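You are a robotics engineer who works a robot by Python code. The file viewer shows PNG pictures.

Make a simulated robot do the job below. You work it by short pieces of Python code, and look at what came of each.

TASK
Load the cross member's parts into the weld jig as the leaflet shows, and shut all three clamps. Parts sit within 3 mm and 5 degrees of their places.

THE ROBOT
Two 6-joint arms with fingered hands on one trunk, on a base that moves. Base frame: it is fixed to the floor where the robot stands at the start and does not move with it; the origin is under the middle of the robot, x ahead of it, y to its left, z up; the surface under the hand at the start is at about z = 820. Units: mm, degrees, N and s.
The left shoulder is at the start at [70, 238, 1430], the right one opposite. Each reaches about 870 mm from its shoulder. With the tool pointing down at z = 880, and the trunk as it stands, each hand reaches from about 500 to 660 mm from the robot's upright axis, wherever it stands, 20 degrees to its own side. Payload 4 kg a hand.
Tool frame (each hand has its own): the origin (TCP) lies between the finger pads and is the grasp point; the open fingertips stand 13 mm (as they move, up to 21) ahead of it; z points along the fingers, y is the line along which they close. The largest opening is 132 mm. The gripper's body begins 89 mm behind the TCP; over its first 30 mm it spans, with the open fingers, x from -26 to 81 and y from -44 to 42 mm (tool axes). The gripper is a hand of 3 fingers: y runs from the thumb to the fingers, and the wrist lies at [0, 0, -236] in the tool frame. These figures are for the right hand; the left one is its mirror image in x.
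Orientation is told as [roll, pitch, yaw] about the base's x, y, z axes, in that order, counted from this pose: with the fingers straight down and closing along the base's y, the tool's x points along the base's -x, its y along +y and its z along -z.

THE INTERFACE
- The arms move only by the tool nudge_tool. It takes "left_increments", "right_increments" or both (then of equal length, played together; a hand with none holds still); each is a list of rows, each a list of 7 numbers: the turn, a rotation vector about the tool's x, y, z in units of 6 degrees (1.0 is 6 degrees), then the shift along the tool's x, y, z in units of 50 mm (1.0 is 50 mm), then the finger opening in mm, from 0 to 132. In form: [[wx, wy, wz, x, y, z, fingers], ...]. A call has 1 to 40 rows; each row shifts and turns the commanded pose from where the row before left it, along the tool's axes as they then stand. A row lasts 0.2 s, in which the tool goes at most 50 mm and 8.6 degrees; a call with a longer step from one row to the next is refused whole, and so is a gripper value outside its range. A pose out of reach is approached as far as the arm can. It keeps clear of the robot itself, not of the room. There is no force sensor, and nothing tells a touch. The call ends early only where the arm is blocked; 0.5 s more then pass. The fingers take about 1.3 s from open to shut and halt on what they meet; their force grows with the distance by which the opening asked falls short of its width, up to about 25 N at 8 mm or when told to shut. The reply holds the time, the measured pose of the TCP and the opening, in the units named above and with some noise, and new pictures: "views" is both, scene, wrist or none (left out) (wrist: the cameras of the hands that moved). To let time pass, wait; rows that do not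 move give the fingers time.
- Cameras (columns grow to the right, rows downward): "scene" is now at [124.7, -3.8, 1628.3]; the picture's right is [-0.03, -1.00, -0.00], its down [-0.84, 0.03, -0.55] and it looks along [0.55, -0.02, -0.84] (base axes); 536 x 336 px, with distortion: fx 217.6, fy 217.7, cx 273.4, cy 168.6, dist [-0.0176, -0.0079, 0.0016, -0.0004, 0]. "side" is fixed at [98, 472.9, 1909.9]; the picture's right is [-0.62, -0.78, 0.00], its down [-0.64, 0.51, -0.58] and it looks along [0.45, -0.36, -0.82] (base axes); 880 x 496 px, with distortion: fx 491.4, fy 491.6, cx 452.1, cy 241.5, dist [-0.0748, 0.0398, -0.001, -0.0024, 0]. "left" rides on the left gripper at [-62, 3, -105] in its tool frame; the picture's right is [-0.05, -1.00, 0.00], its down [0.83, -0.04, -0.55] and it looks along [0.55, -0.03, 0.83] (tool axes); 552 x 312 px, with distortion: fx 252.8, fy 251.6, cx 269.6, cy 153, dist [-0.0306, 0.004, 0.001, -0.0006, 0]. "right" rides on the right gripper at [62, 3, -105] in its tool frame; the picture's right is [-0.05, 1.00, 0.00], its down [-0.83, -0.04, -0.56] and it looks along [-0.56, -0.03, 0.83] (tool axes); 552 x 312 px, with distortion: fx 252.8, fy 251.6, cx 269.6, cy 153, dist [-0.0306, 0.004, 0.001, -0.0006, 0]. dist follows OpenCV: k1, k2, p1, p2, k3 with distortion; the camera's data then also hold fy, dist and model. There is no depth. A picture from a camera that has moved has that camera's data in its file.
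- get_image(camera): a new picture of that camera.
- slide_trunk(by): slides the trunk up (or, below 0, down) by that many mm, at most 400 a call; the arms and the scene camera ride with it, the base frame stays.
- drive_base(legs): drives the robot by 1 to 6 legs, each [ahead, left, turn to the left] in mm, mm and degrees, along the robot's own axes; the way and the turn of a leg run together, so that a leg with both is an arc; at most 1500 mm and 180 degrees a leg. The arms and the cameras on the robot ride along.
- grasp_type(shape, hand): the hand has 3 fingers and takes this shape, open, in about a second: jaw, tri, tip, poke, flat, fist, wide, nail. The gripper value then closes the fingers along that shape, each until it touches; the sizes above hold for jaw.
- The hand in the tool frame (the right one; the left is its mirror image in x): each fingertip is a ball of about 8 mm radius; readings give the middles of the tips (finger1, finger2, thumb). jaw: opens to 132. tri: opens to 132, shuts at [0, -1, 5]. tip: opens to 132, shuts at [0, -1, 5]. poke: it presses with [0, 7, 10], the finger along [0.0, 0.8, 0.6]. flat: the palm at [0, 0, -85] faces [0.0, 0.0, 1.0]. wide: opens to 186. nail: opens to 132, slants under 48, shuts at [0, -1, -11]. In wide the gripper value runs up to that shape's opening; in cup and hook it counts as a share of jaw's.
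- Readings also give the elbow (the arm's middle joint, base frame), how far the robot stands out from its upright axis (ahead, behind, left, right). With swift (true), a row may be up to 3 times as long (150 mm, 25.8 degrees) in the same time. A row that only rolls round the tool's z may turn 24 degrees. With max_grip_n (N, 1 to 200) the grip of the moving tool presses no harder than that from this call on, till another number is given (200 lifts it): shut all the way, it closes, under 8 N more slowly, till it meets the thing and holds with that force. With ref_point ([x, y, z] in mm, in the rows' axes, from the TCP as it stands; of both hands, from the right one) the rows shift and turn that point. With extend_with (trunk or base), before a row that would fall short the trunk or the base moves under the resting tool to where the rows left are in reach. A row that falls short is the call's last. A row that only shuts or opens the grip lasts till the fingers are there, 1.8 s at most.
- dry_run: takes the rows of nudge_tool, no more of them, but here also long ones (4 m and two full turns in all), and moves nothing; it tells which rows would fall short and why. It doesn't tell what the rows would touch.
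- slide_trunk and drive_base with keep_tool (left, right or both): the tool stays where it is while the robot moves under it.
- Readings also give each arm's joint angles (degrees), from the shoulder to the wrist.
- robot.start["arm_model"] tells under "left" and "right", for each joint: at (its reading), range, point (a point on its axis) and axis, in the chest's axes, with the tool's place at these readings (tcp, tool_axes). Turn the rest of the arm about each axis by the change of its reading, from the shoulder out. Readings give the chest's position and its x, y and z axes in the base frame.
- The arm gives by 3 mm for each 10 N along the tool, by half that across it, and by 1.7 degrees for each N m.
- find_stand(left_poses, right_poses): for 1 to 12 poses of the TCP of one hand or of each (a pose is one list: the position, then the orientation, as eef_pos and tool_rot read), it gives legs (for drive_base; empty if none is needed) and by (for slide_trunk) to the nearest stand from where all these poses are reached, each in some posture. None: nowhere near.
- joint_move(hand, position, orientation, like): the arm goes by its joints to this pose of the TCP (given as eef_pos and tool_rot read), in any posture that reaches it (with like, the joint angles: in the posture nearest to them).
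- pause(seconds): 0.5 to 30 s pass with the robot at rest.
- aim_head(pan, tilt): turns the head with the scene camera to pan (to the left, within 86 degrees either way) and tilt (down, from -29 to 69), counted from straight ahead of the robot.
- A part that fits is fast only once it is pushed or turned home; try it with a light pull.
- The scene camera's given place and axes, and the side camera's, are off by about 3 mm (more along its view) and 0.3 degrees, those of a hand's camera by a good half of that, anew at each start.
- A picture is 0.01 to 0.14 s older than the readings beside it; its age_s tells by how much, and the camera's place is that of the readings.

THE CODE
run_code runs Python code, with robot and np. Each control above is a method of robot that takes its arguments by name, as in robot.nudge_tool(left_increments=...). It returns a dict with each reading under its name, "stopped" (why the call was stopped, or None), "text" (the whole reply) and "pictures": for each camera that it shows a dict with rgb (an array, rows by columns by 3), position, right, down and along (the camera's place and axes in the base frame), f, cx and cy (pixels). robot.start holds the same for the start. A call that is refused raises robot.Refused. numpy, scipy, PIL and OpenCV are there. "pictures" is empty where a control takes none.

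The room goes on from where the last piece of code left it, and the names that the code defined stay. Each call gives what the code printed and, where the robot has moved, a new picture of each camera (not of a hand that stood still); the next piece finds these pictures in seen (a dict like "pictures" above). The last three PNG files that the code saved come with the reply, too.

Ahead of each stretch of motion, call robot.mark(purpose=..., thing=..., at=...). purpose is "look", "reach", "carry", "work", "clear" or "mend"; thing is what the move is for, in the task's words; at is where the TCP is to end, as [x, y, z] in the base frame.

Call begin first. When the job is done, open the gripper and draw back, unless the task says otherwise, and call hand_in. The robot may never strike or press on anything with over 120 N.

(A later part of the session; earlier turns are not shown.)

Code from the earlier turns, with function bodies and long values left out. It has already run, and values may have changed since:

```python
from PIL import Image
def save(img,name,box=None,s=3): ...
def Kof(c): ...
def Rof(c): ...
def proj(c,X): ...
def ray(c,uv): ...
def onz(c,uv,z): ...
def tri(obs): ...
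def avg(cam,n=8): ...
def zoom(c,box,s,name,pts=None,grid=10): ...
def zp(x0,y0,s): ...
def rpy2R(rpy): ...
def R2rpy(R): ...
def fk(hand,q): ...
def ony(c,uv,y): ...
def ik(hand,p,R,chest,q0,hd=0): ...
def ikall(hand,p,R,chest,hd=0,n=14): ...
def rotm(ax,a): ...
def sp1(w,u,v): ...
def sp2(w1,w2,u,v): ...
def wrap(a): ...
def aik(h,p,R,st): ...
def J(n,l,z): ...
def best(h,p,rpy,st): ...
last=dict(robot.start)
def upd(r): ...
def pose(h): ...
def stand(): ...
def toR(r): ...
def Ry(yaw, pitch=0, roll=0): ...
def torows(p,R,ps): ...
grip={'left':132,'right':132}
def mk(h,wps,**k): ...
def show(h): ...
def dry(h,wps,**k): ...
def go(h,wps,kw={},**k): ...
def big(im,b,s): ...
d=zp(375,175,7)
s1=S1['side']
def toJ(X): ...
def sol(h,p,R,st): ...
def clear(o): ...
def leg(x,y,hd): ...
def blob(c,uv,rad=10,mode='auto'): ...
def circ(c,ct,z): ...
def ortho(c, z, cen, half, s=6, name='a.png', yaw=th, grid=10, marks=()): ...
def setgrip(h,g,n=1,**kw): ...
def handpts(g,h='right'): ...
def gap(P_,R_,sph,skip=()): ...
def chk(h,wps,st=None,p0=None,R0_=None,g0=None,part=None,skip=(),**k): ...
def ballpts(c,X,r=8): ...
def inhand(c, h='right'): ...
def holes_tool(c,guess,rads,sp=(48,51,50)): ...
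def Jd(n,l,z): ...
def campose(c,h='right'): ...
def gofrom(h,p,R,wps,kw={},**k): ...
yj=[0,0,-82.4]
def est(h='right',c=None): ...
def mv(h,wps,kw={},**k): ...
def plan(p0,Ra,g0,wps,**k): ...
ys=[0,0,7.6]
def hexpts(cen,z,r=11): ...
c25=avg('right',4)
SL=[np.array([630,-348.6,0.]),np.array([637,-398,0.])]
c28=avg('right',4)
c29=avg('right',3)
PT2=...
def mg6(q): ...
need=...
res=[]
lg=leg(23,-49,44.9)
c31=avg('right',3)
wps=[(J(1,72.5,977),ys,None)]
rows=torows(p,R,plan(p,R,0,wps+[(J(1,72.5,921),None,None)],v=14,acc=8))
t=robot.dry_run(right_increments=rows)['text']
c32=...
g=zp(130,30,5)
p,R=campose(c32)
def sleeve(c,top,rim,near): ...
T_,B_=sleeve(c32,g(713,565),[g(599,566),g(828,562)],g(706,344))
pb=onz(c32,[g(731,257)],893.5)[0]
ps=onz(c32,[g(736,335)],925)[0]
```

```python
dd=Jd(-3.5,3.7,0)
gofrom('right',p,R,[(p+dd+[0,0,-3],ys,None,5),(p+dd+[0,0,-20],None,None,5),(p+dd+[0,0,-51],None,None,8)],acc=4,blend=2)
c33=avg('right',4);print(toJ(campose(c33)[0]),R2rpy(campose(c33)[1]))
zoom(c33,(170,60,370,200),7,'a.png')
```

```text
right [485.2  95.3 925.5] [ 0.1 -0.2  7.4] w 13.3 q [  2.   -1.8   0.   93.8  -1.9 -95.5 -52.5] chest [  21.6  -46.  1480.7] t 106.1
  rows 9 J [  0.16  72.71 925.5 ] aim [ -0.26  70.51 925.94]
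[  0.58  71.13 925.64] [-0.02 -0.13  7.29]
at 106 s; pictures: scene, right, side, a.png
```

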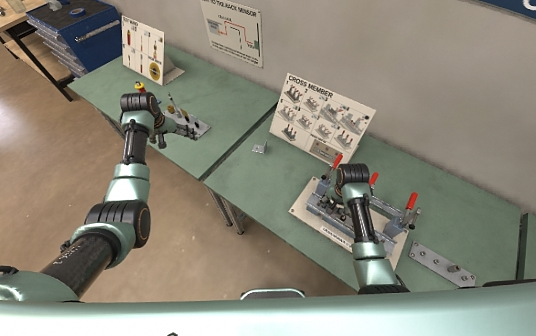

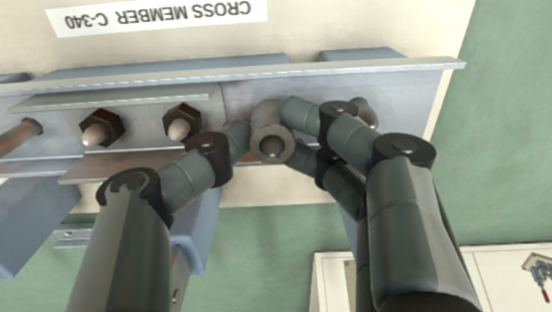

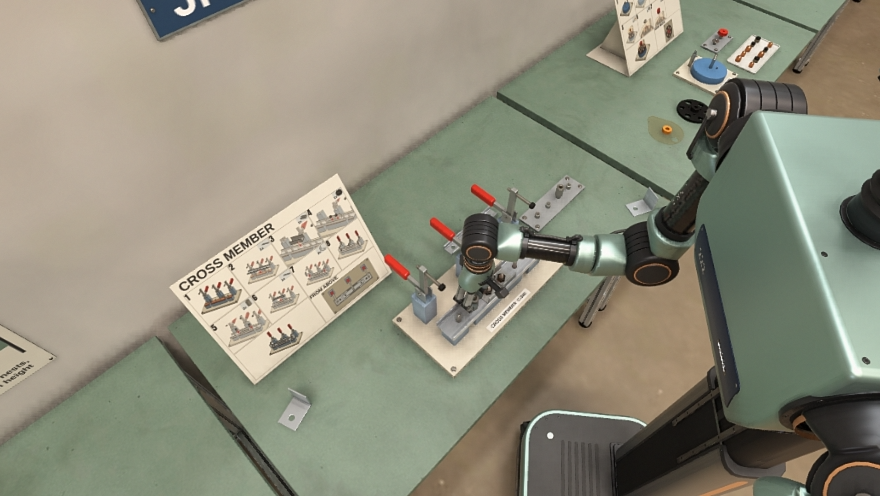

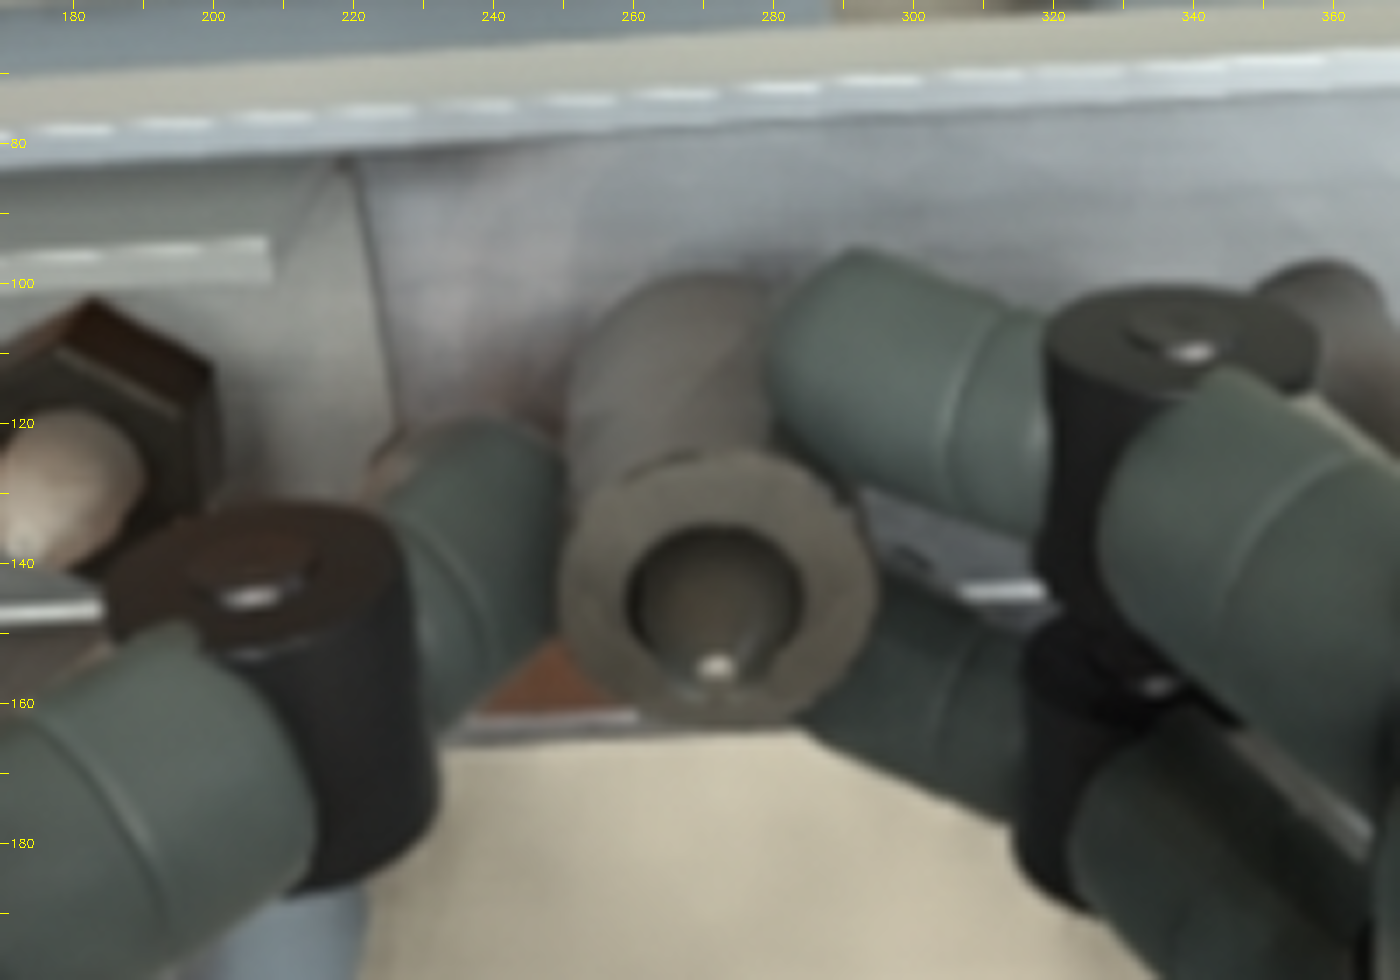

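```python
def safe(h,wps,p=None,R=None,kw={},**k):
    if p is None: p,R=est(h)
    rows=torows(p,R,plan(p,R,grip[h],wps,**k));t=robot.dry_run(**{h+'_increments':rows[:40]})['text']
    if not t.startswith('every'): print('DRY',len(rows),t);return False
    gofrom(h,p,R,wps,kw,**k);return True
robot.mark(purpose='clear',thing='spacer sleeve',at=[float(v) for v in J(0,71,962)])
setgrip('right',33)
c34=avg('right',3);zoom(c34,(170,60,370,200),7,'b.png')
robot.mark(purpose='reach',thing='spacer sleeve',at=[630,-349,866])
ws=[(J(0.5,71,962),None,None,16),(J(-26,20,968),None,None),(J(-30,-195,962),None,None),(J(50,-315,922),None,None),(SL[0]+[0,0,897],None,None,24)]
if safe('right',ws,blend=30,acc=10):
    c35=avg('right',4);print(campose(c35)[0],R2rpy(campose(c35)[1]))
    zoom(c35,(200,50,400,180),7,'a.png',pts=proj(c35,[SL[0]+[0,0,870.5]]))
```

```text
right [484.7  95.  925.2] [ 0.1 -0.2  7.4] w 32.7 q [  1.9  -1.8   0.   94.   -1.9 -95.6 -52.6] chest [  21.   -46.4 1480.7] t 107.2
  tips [[11.5, 24.5, 5.0], [-11.9, 24.3, 5.0], [0.0, -25.9, 4.1]]
right [ 631.6 -348.3  896.7] [0.1 0.1 7.6] w 33.2 q [-33.5  63.2   0.   70.3  77.5 -49.7 -76.1] chest [  23.2  -47.7 1479.4] t 112.1
  rows 19 J [  86.6  -386.36  896.7 ] aim [  84.98 -386.44  897.  ]
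[ 632.56 -347.66  896.17] [0.18 0.3  7.65]
at 112 s; pictures: scene, right, side, b.png, a.png
```

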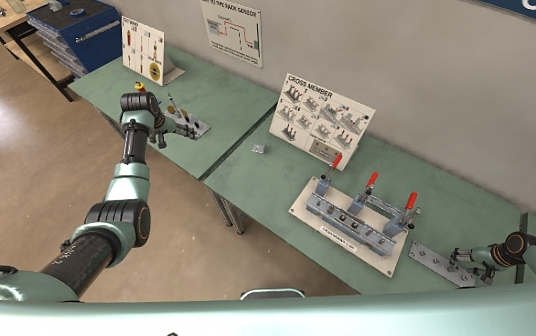

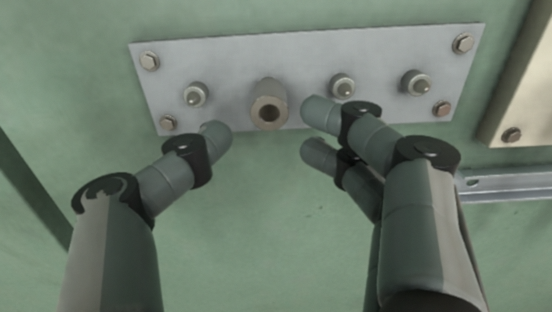

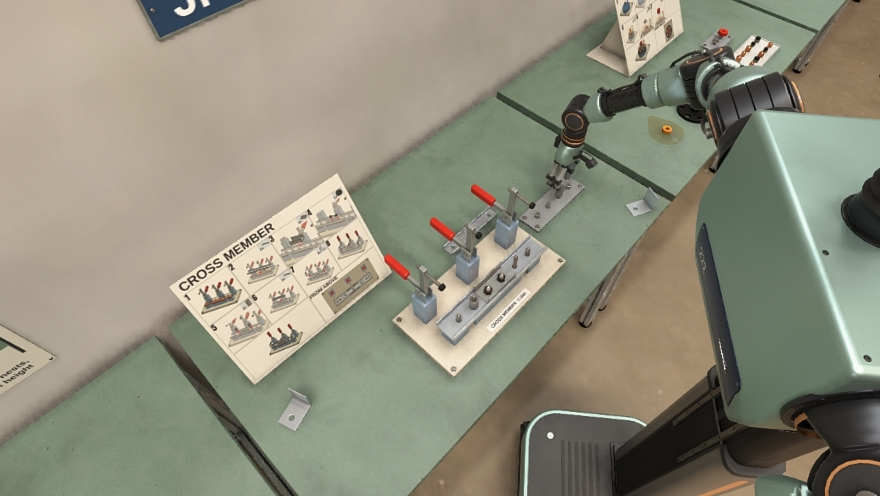

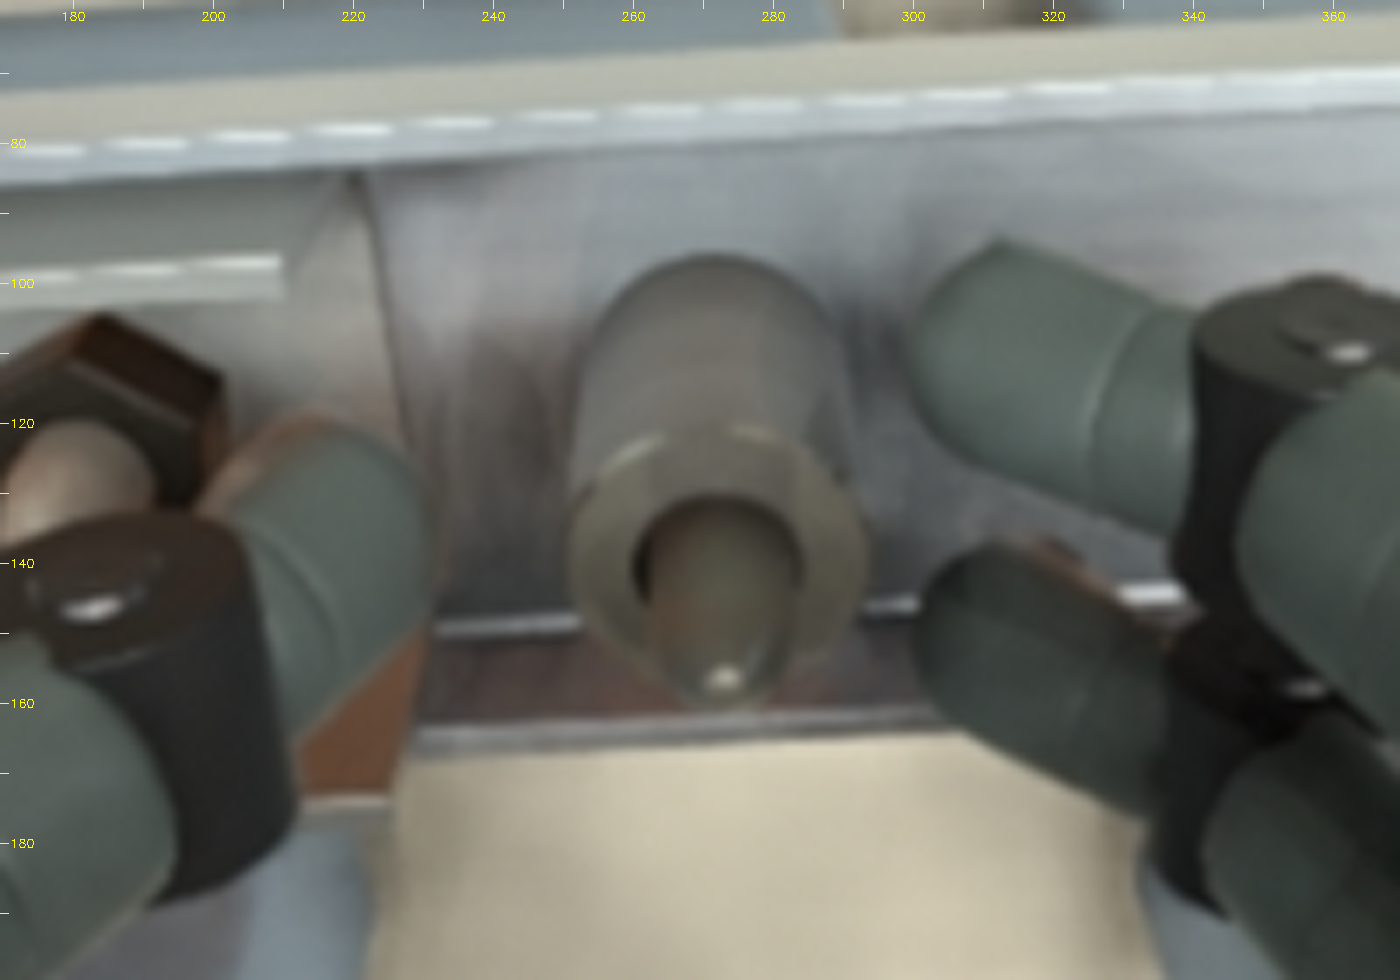

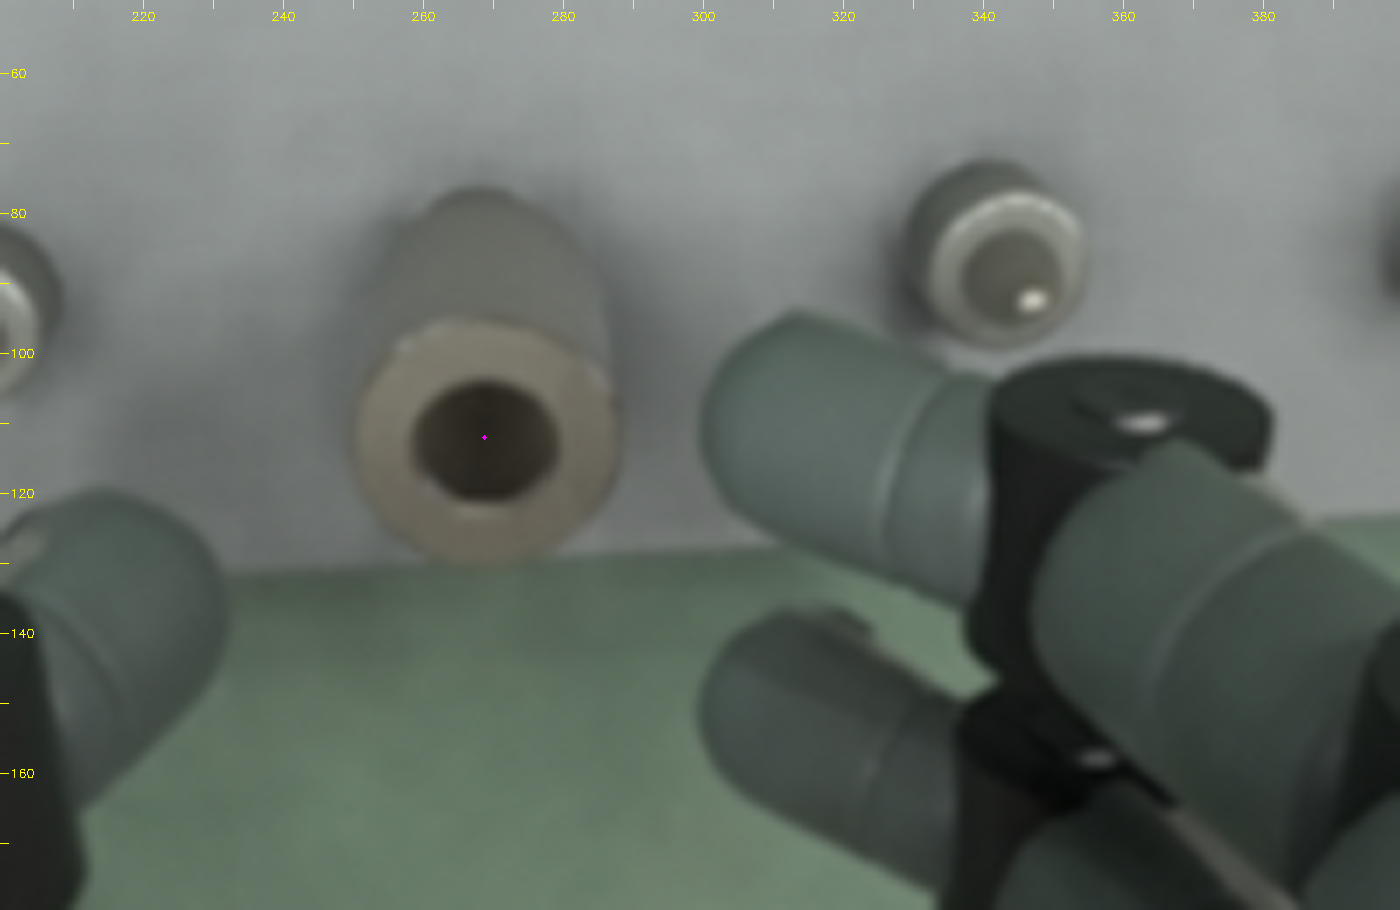

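```python
g=zp(200,50,7)
p,R=campose(c35)
st_,dia=circ(c35,blob(c35,g(485,441),13),870.5);print(st_,dia,(st_-p)@R)
gofrom('right',p,R,[(st_-0.5*R[:,1]+[0,0,-4.8],[0,0,7.6],None)],v=16,acc=6)
setgrip('right',0,max_grip_n=12)
c36=avg('right',3);zoom(c36,(200,70,360,190),7,'b.png')
if 11<last['right_width']<18:
    robot.mark(purpose='carry',thing='spacer sleeve',at=[float(v) for v in J(1,-77,922)])
    p,R=est('right',c36)
    wn=[(p+[0,0,20],None,None,7),(p+[0,0,45],None,None,18),(J(40,-300,930),ys,None),(J(-30,-200,962),ys,None),(J(-30,-105,976),None,None),(J(0.5,-78,976),None,None,14)]
    if safe('right',wn,p,R,blend=35,v=40,acc=8):
        c37=avg('right',4);print(toJ(campose(c37)[0]),R2rpy(campose(c37)[1]))
        zoom(c37,(130,30,430,210),5,'a.png',pts=proj(c37,PT2))
```

```text
[ 630.58 -348.37  870.5 ] 10.819948663457044 [ 1.93 -0.53 25.68]
right [ 630.1 -348.9  865.3] [ 0.1 -0.2  7.6] w 33.2 q [-26.3  56.    0.   63.6  71.3 -51.2 -80.7] chest [  23.2  -47.6 1479.4] t 113.3
  rows 4 J [  85.04 -386.76  865.3 ] aim [  85.59 -386.8   865.7 ]
right [ 630.1 -348.8  865.4] [ 0.  -0.2  7.6] w 14.7 q [-26.4  56.    0.   63.7  71.2 -51.2 -80.6] chest [  23.2  -47.5 1479.4] t 114.6
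  tips [[11.6, 15.7, 4.7], [-12.3, 15.1, 4.7], [0.2, -16.2, 3.9]]
right [503.8 -53.7 975.2] [0.  0.3 7.6] w 13.6 q [-15.2  30.1   0.  114.8  29.3 -96.5 -40.4] chest [  22.3  -46.5 1479.2] t 119.1
  rows 18 J [ -1.11 -77.44 975.2 ] aim [  0.5 -78.  976. ]
[ -0.47 -76.93 976.29] [-0.    0.38  7.56]
at 119 s; pictures: scene, right, side, b.png, a.png
```

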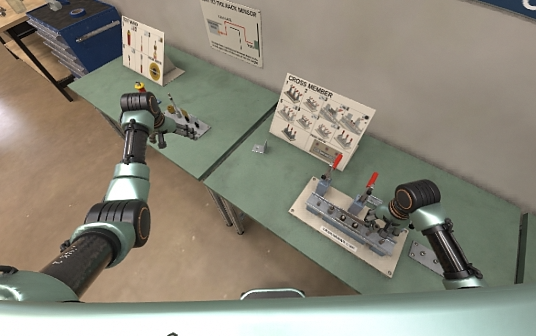

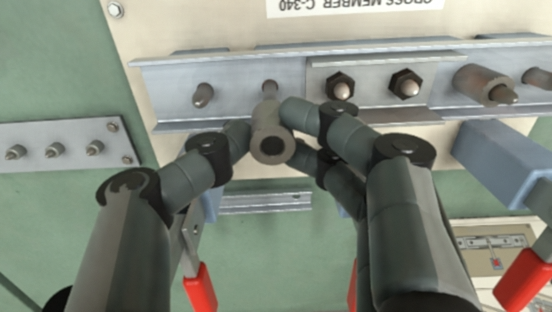

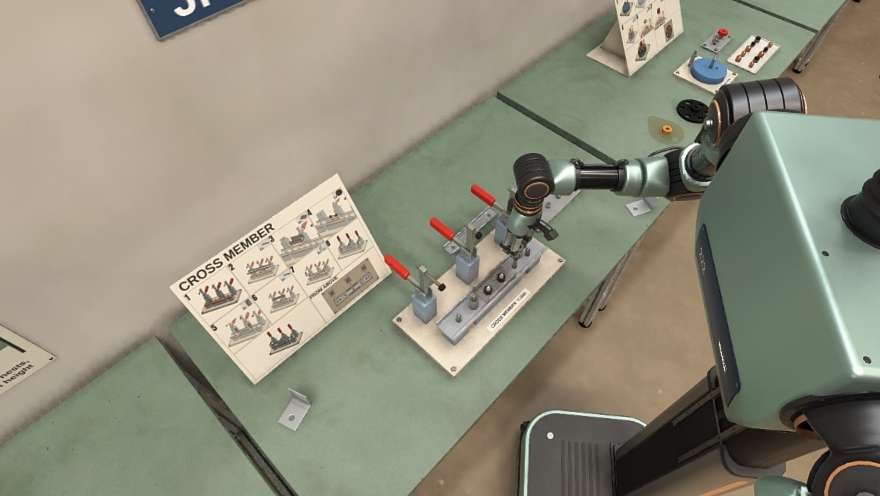

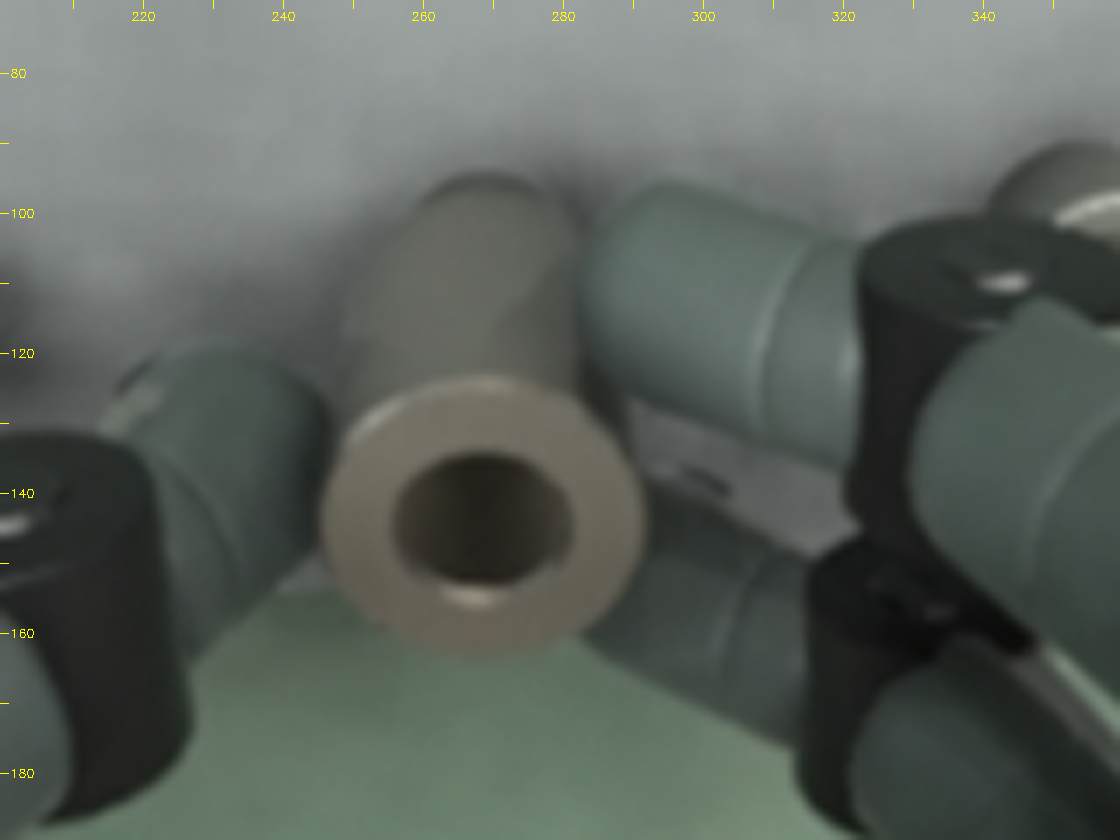

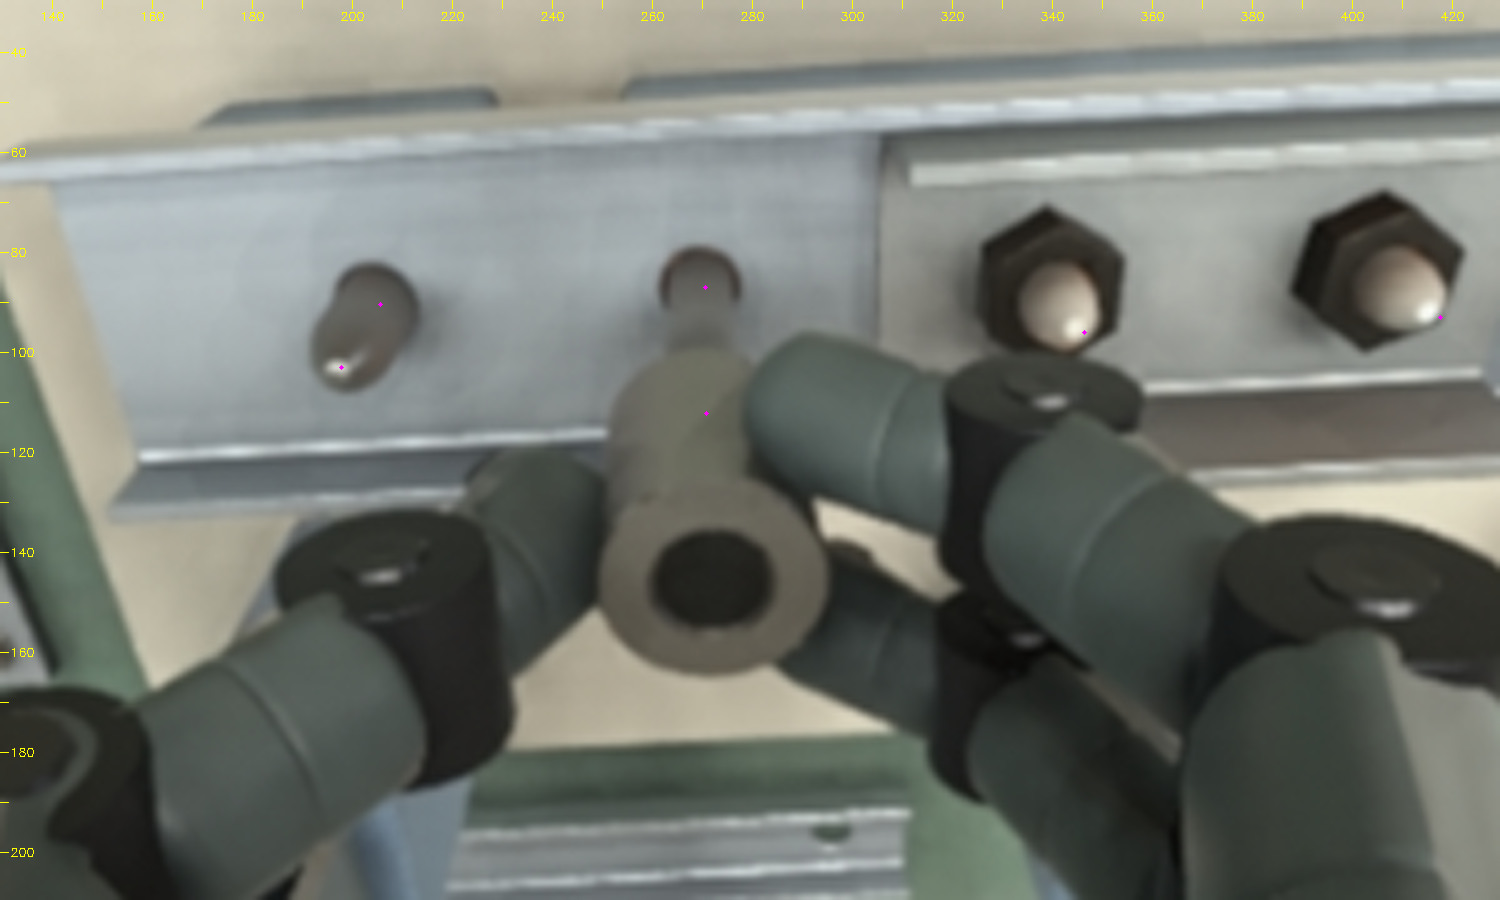

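```python
g=zp(130,30,5)
p,R=campose(c37)
T_,B_=sleeve(c37,g(713,578),[g(599,578),g(829,576)],g(705,346));pb=onz(c37,[g(700,288)],893.5)[0];print(T_,B_,toJ(pb),toJ(p+R@B_))
dd=pb-(p+R@(B_+[.4,0,0]));dd[2]=0;print(dd)
gofrom('right',p,R,[(p+dd+[0,0,-4],ys,None,5),(p+dd+[0,0,-20],None,None,5),(p+dd+[0,0,-52],None,None,8)],acc=4,blend=2)
c38=avg('right',4);print(toJ(campose(c38)[0]),R2rpy(campose(c38)[1]))
zoom(c38,(170,60,370,200),7,'a.png')
```

```text
[-1.76  0.85 -2.85] [-2.01  0.69 29.15] [  1.78 -77.48 893.5 ] [  1.35 -76.25 947.13]
[ 0.99 -1.1   0.  ]
right [506.5 -54.  924. ] [-0.1 -0.5  7.7] w 13.6 q [-15.2  24.6   0.  106.3  23.3 -89.3 -46. ] chest [  20.9  -45.8 1480. ] t 121.2
  rows 9 J [  1.53 -78.1  924.  ] aim [  0.37 -78.16 924.29]
[  1.31 -77.31 924.83] [-0.08 -0.39  7.58]
at 121 s; pictures: scene, right, side, a.png
```

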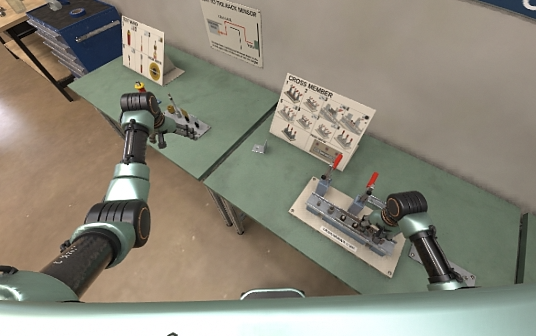

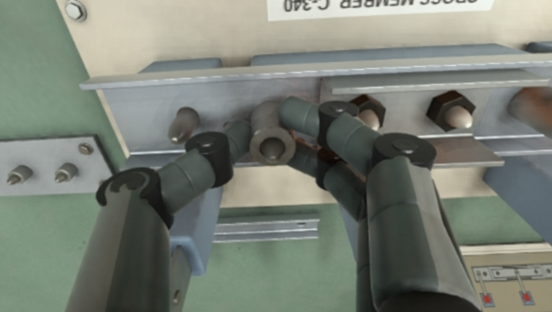

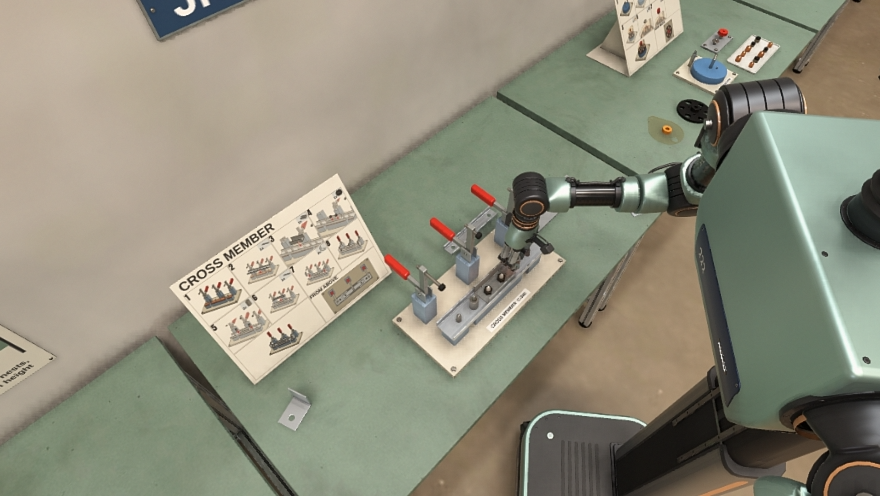

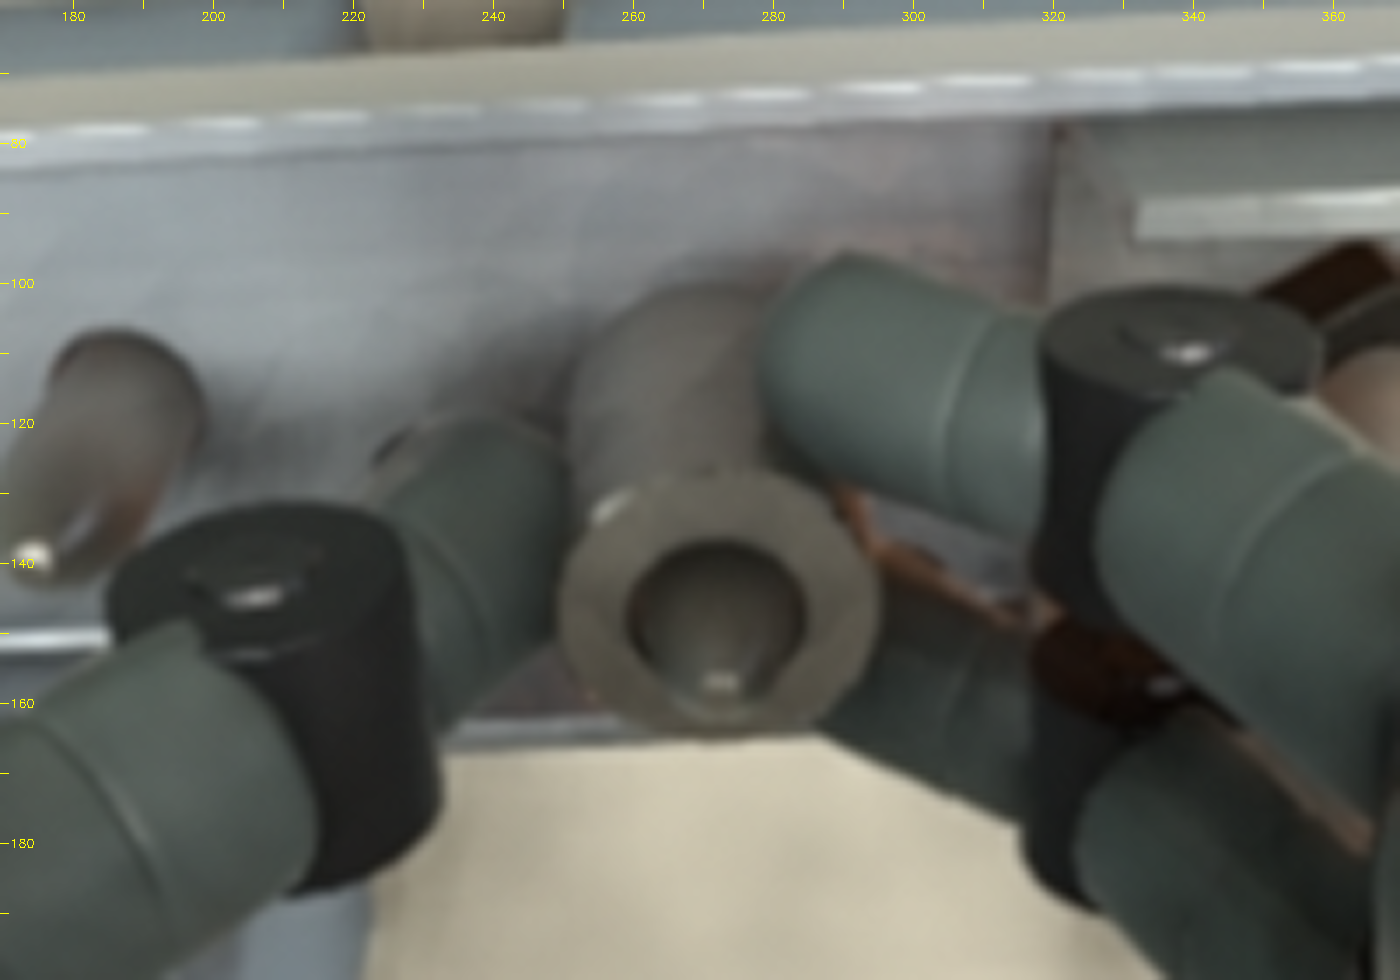

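```python
robot.mark(purpose='clear',thing='spacer sleeve',at=[float(v) for v in J(0,-77,962)])
setgrip('right',29)
c39=avg('right',4)
i1=zoom(c39,(170,60,370,260),4,'a.png');i2=zoom(c25,(150,180,350,312),4,'a.png');i3=zoom(c35,(440,150,552,218),4,'a.png')
out=np.zeros((800,1600,3),np.uint8);out[:,:800]=i1;out[:528,800:]=i2;out[528:800,800:800+448]=i3;Image.fromarray(out).save('a.png')
zoom(c37,(150,170,400,312),6,'b.png')
zoom(c28,(470,150,552,225),10,'c.png',grid=5)
```

```text
right [505.9 -55.2 925.6] [-0.2 -0.4  7.6] w 29.7 q [-15.2  24.5   0.  106.3  23.2 -89.4 -46. ] chest [  21.4  -46.8 1479.2] t 122.4
  tips [[11.7, 21.7, 5.7], [-11.6, 23.7, 5.2], [0.5, -23.6, 4.0]]
at 122 s; pictures: scene, right, side, a.png, b.png, c.png
```

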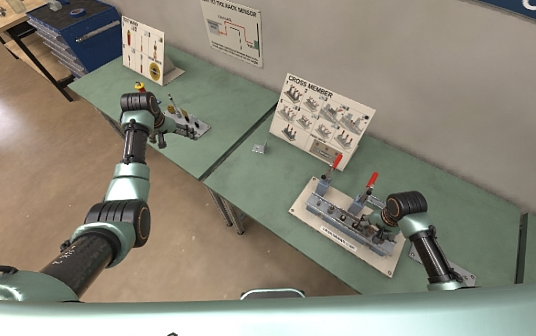

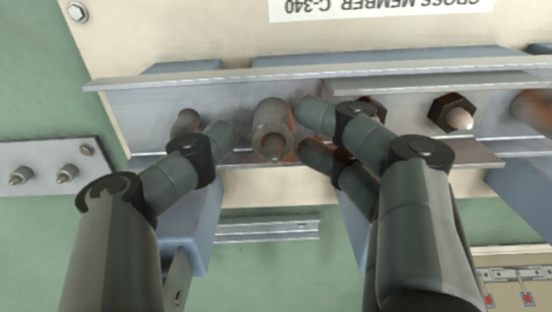

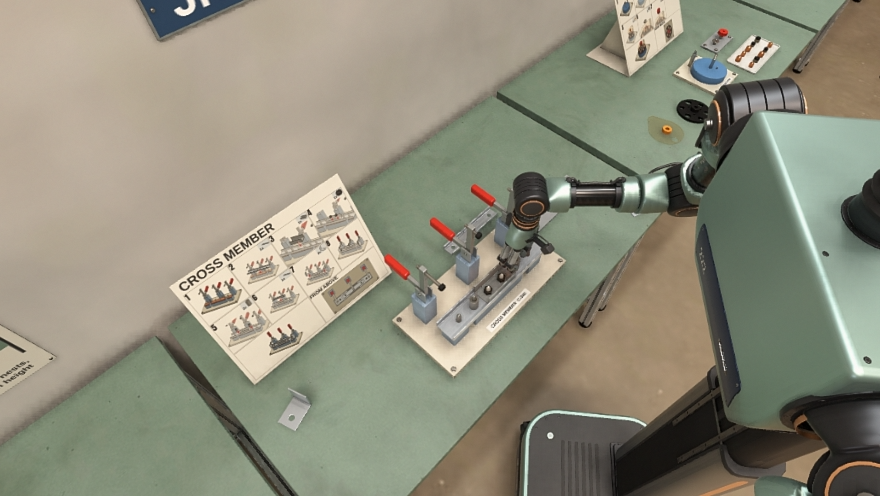

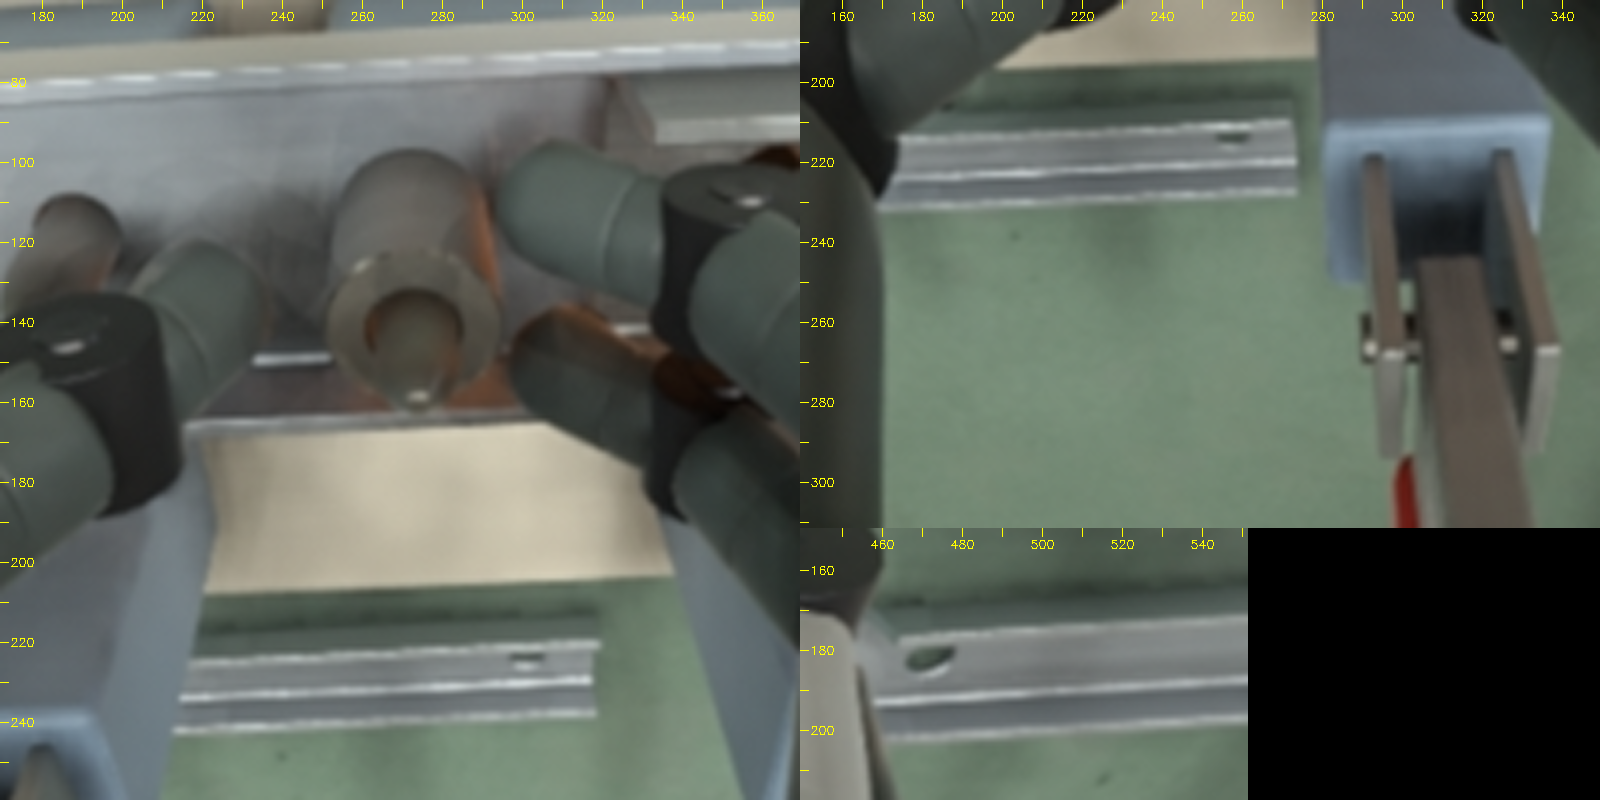

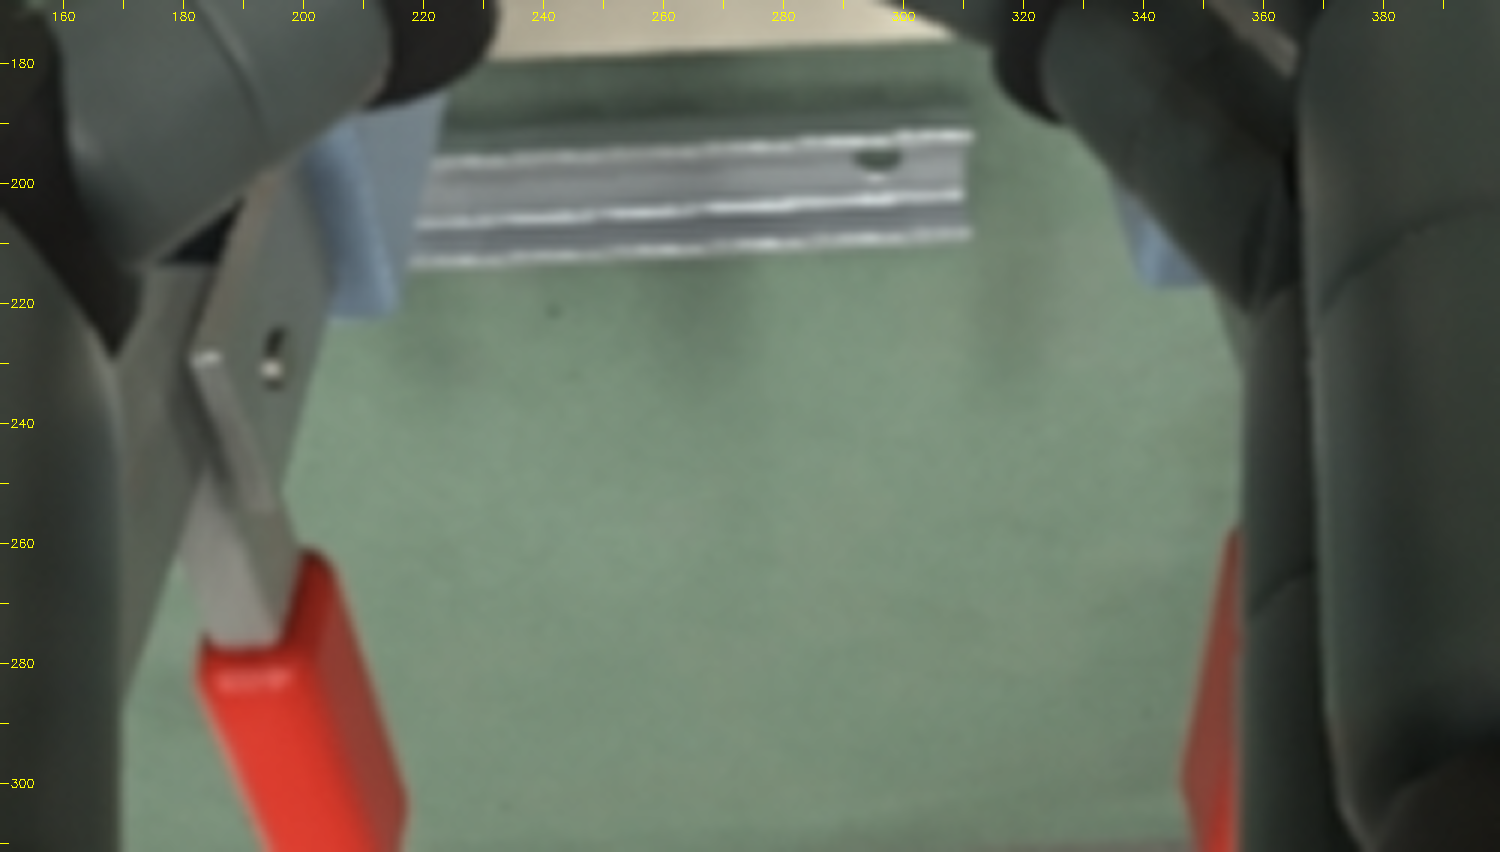

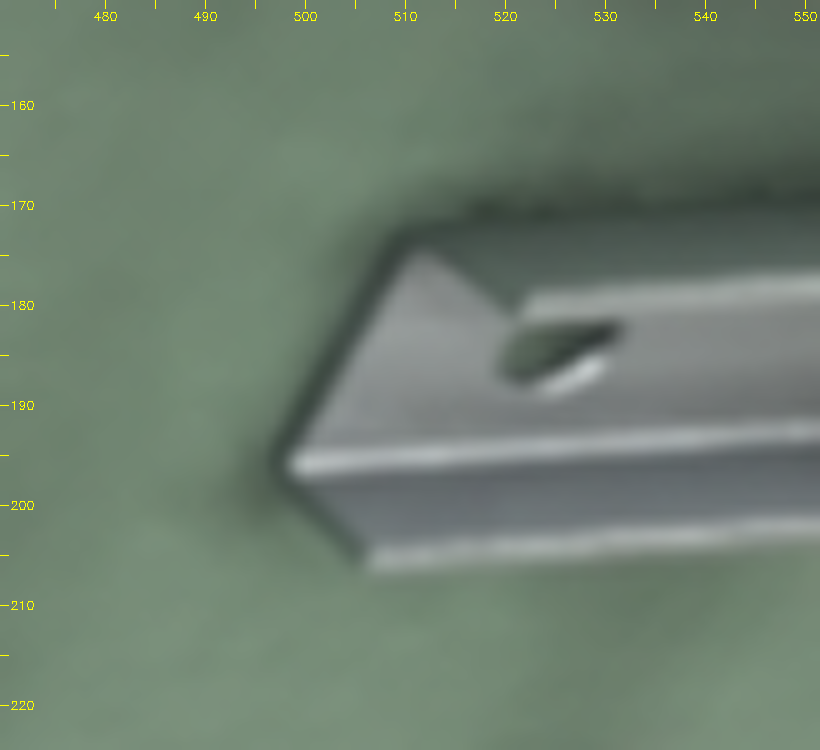

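```python
g=zp(150,170,6);k_=zp(470,150,10)
print('web R end',toJ(onz(c28,[k_(290,475),k_(555,360)],823.5)),toJ(onz(c28,[k_(400,225)],820.5)))
for z in(831,833,835): print(z,toJ(onz(c28,[k_(365,560),k_(523,307)],z))[:,:2].ravel(),toJ(onz(c37,[g(972,135),g(972,233),g(430,163),g(412,263)],z))[:,:2].ravel())
print('L web',toJ(onz(c37,[g(878,158),g(963,196)],823.5)))
print('handle3',toJ(onz(c37,[g(197,680),g(300,672)],964)),toJ(onz(c37,[g(408,800)],955)),'handle2',toJ(onz(c37,[g(1181,780)],955)))
print('pivot3',toJ(tri([(c37,g(275,358)),(s1,d(920,297))])[0]))
# the hand and its camera, seen from outside
s_=avg('side',3);n_=avg('scene',3)
p,R=est('right');hp=handpts(30)
box=np.array([(x,y,z) for x in(-28,81) for y in(-44,42) for z in(-89,-119)],float)
zoom(s_,(480,160,580,280),10,'a.png',pts=proj(s_,np.r_[p+box@R.T,[p+R@[62,3,-105]]]))
p_,R_=pose('left');
zoom(n_,(100,70,220,170),10,'b.png',pts=proj(n_,[p_+R_@[-62,3,-105]]))
```

```text
web R end [[ 201.47 -219.61  823.5 ]
 [ 188.04 -200.21  823.5 ]] [[ 173.05 -219.86  820.5 ]]
831 [ 205.66 -216.08  174.28 -216.5 ] [ 168.25  -30.51  198.88  -29.26  170.53 -151.4   202.22 -160.74]
833 [ 203.45 -218.68  172.45 -219.09] [ 166.42  -30.85  196.8   -29.62  168.68 -150.78  200.11 -160.05]
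835 [ 201.25 -221.28  170.62 -221.69] [ 164.58  -31.2   194.72  -29.97  166.82 -150.16  198.   -159.35]
L web [[181.12 -50.54 823.5 ]
 [194.28 -30.54 823.5 ]]
handle3 [[ 145.83 -159.77  964.  ]
 [ 144.26 -144.49  964.  ]] [[ 200.01 -140.02  955.  ]] handle2 [[200.23 -11.28 955.  ]]
pivot3 [  92.95 -139.18  949.76]
at 122 s; pictures: a.png, b.png
```

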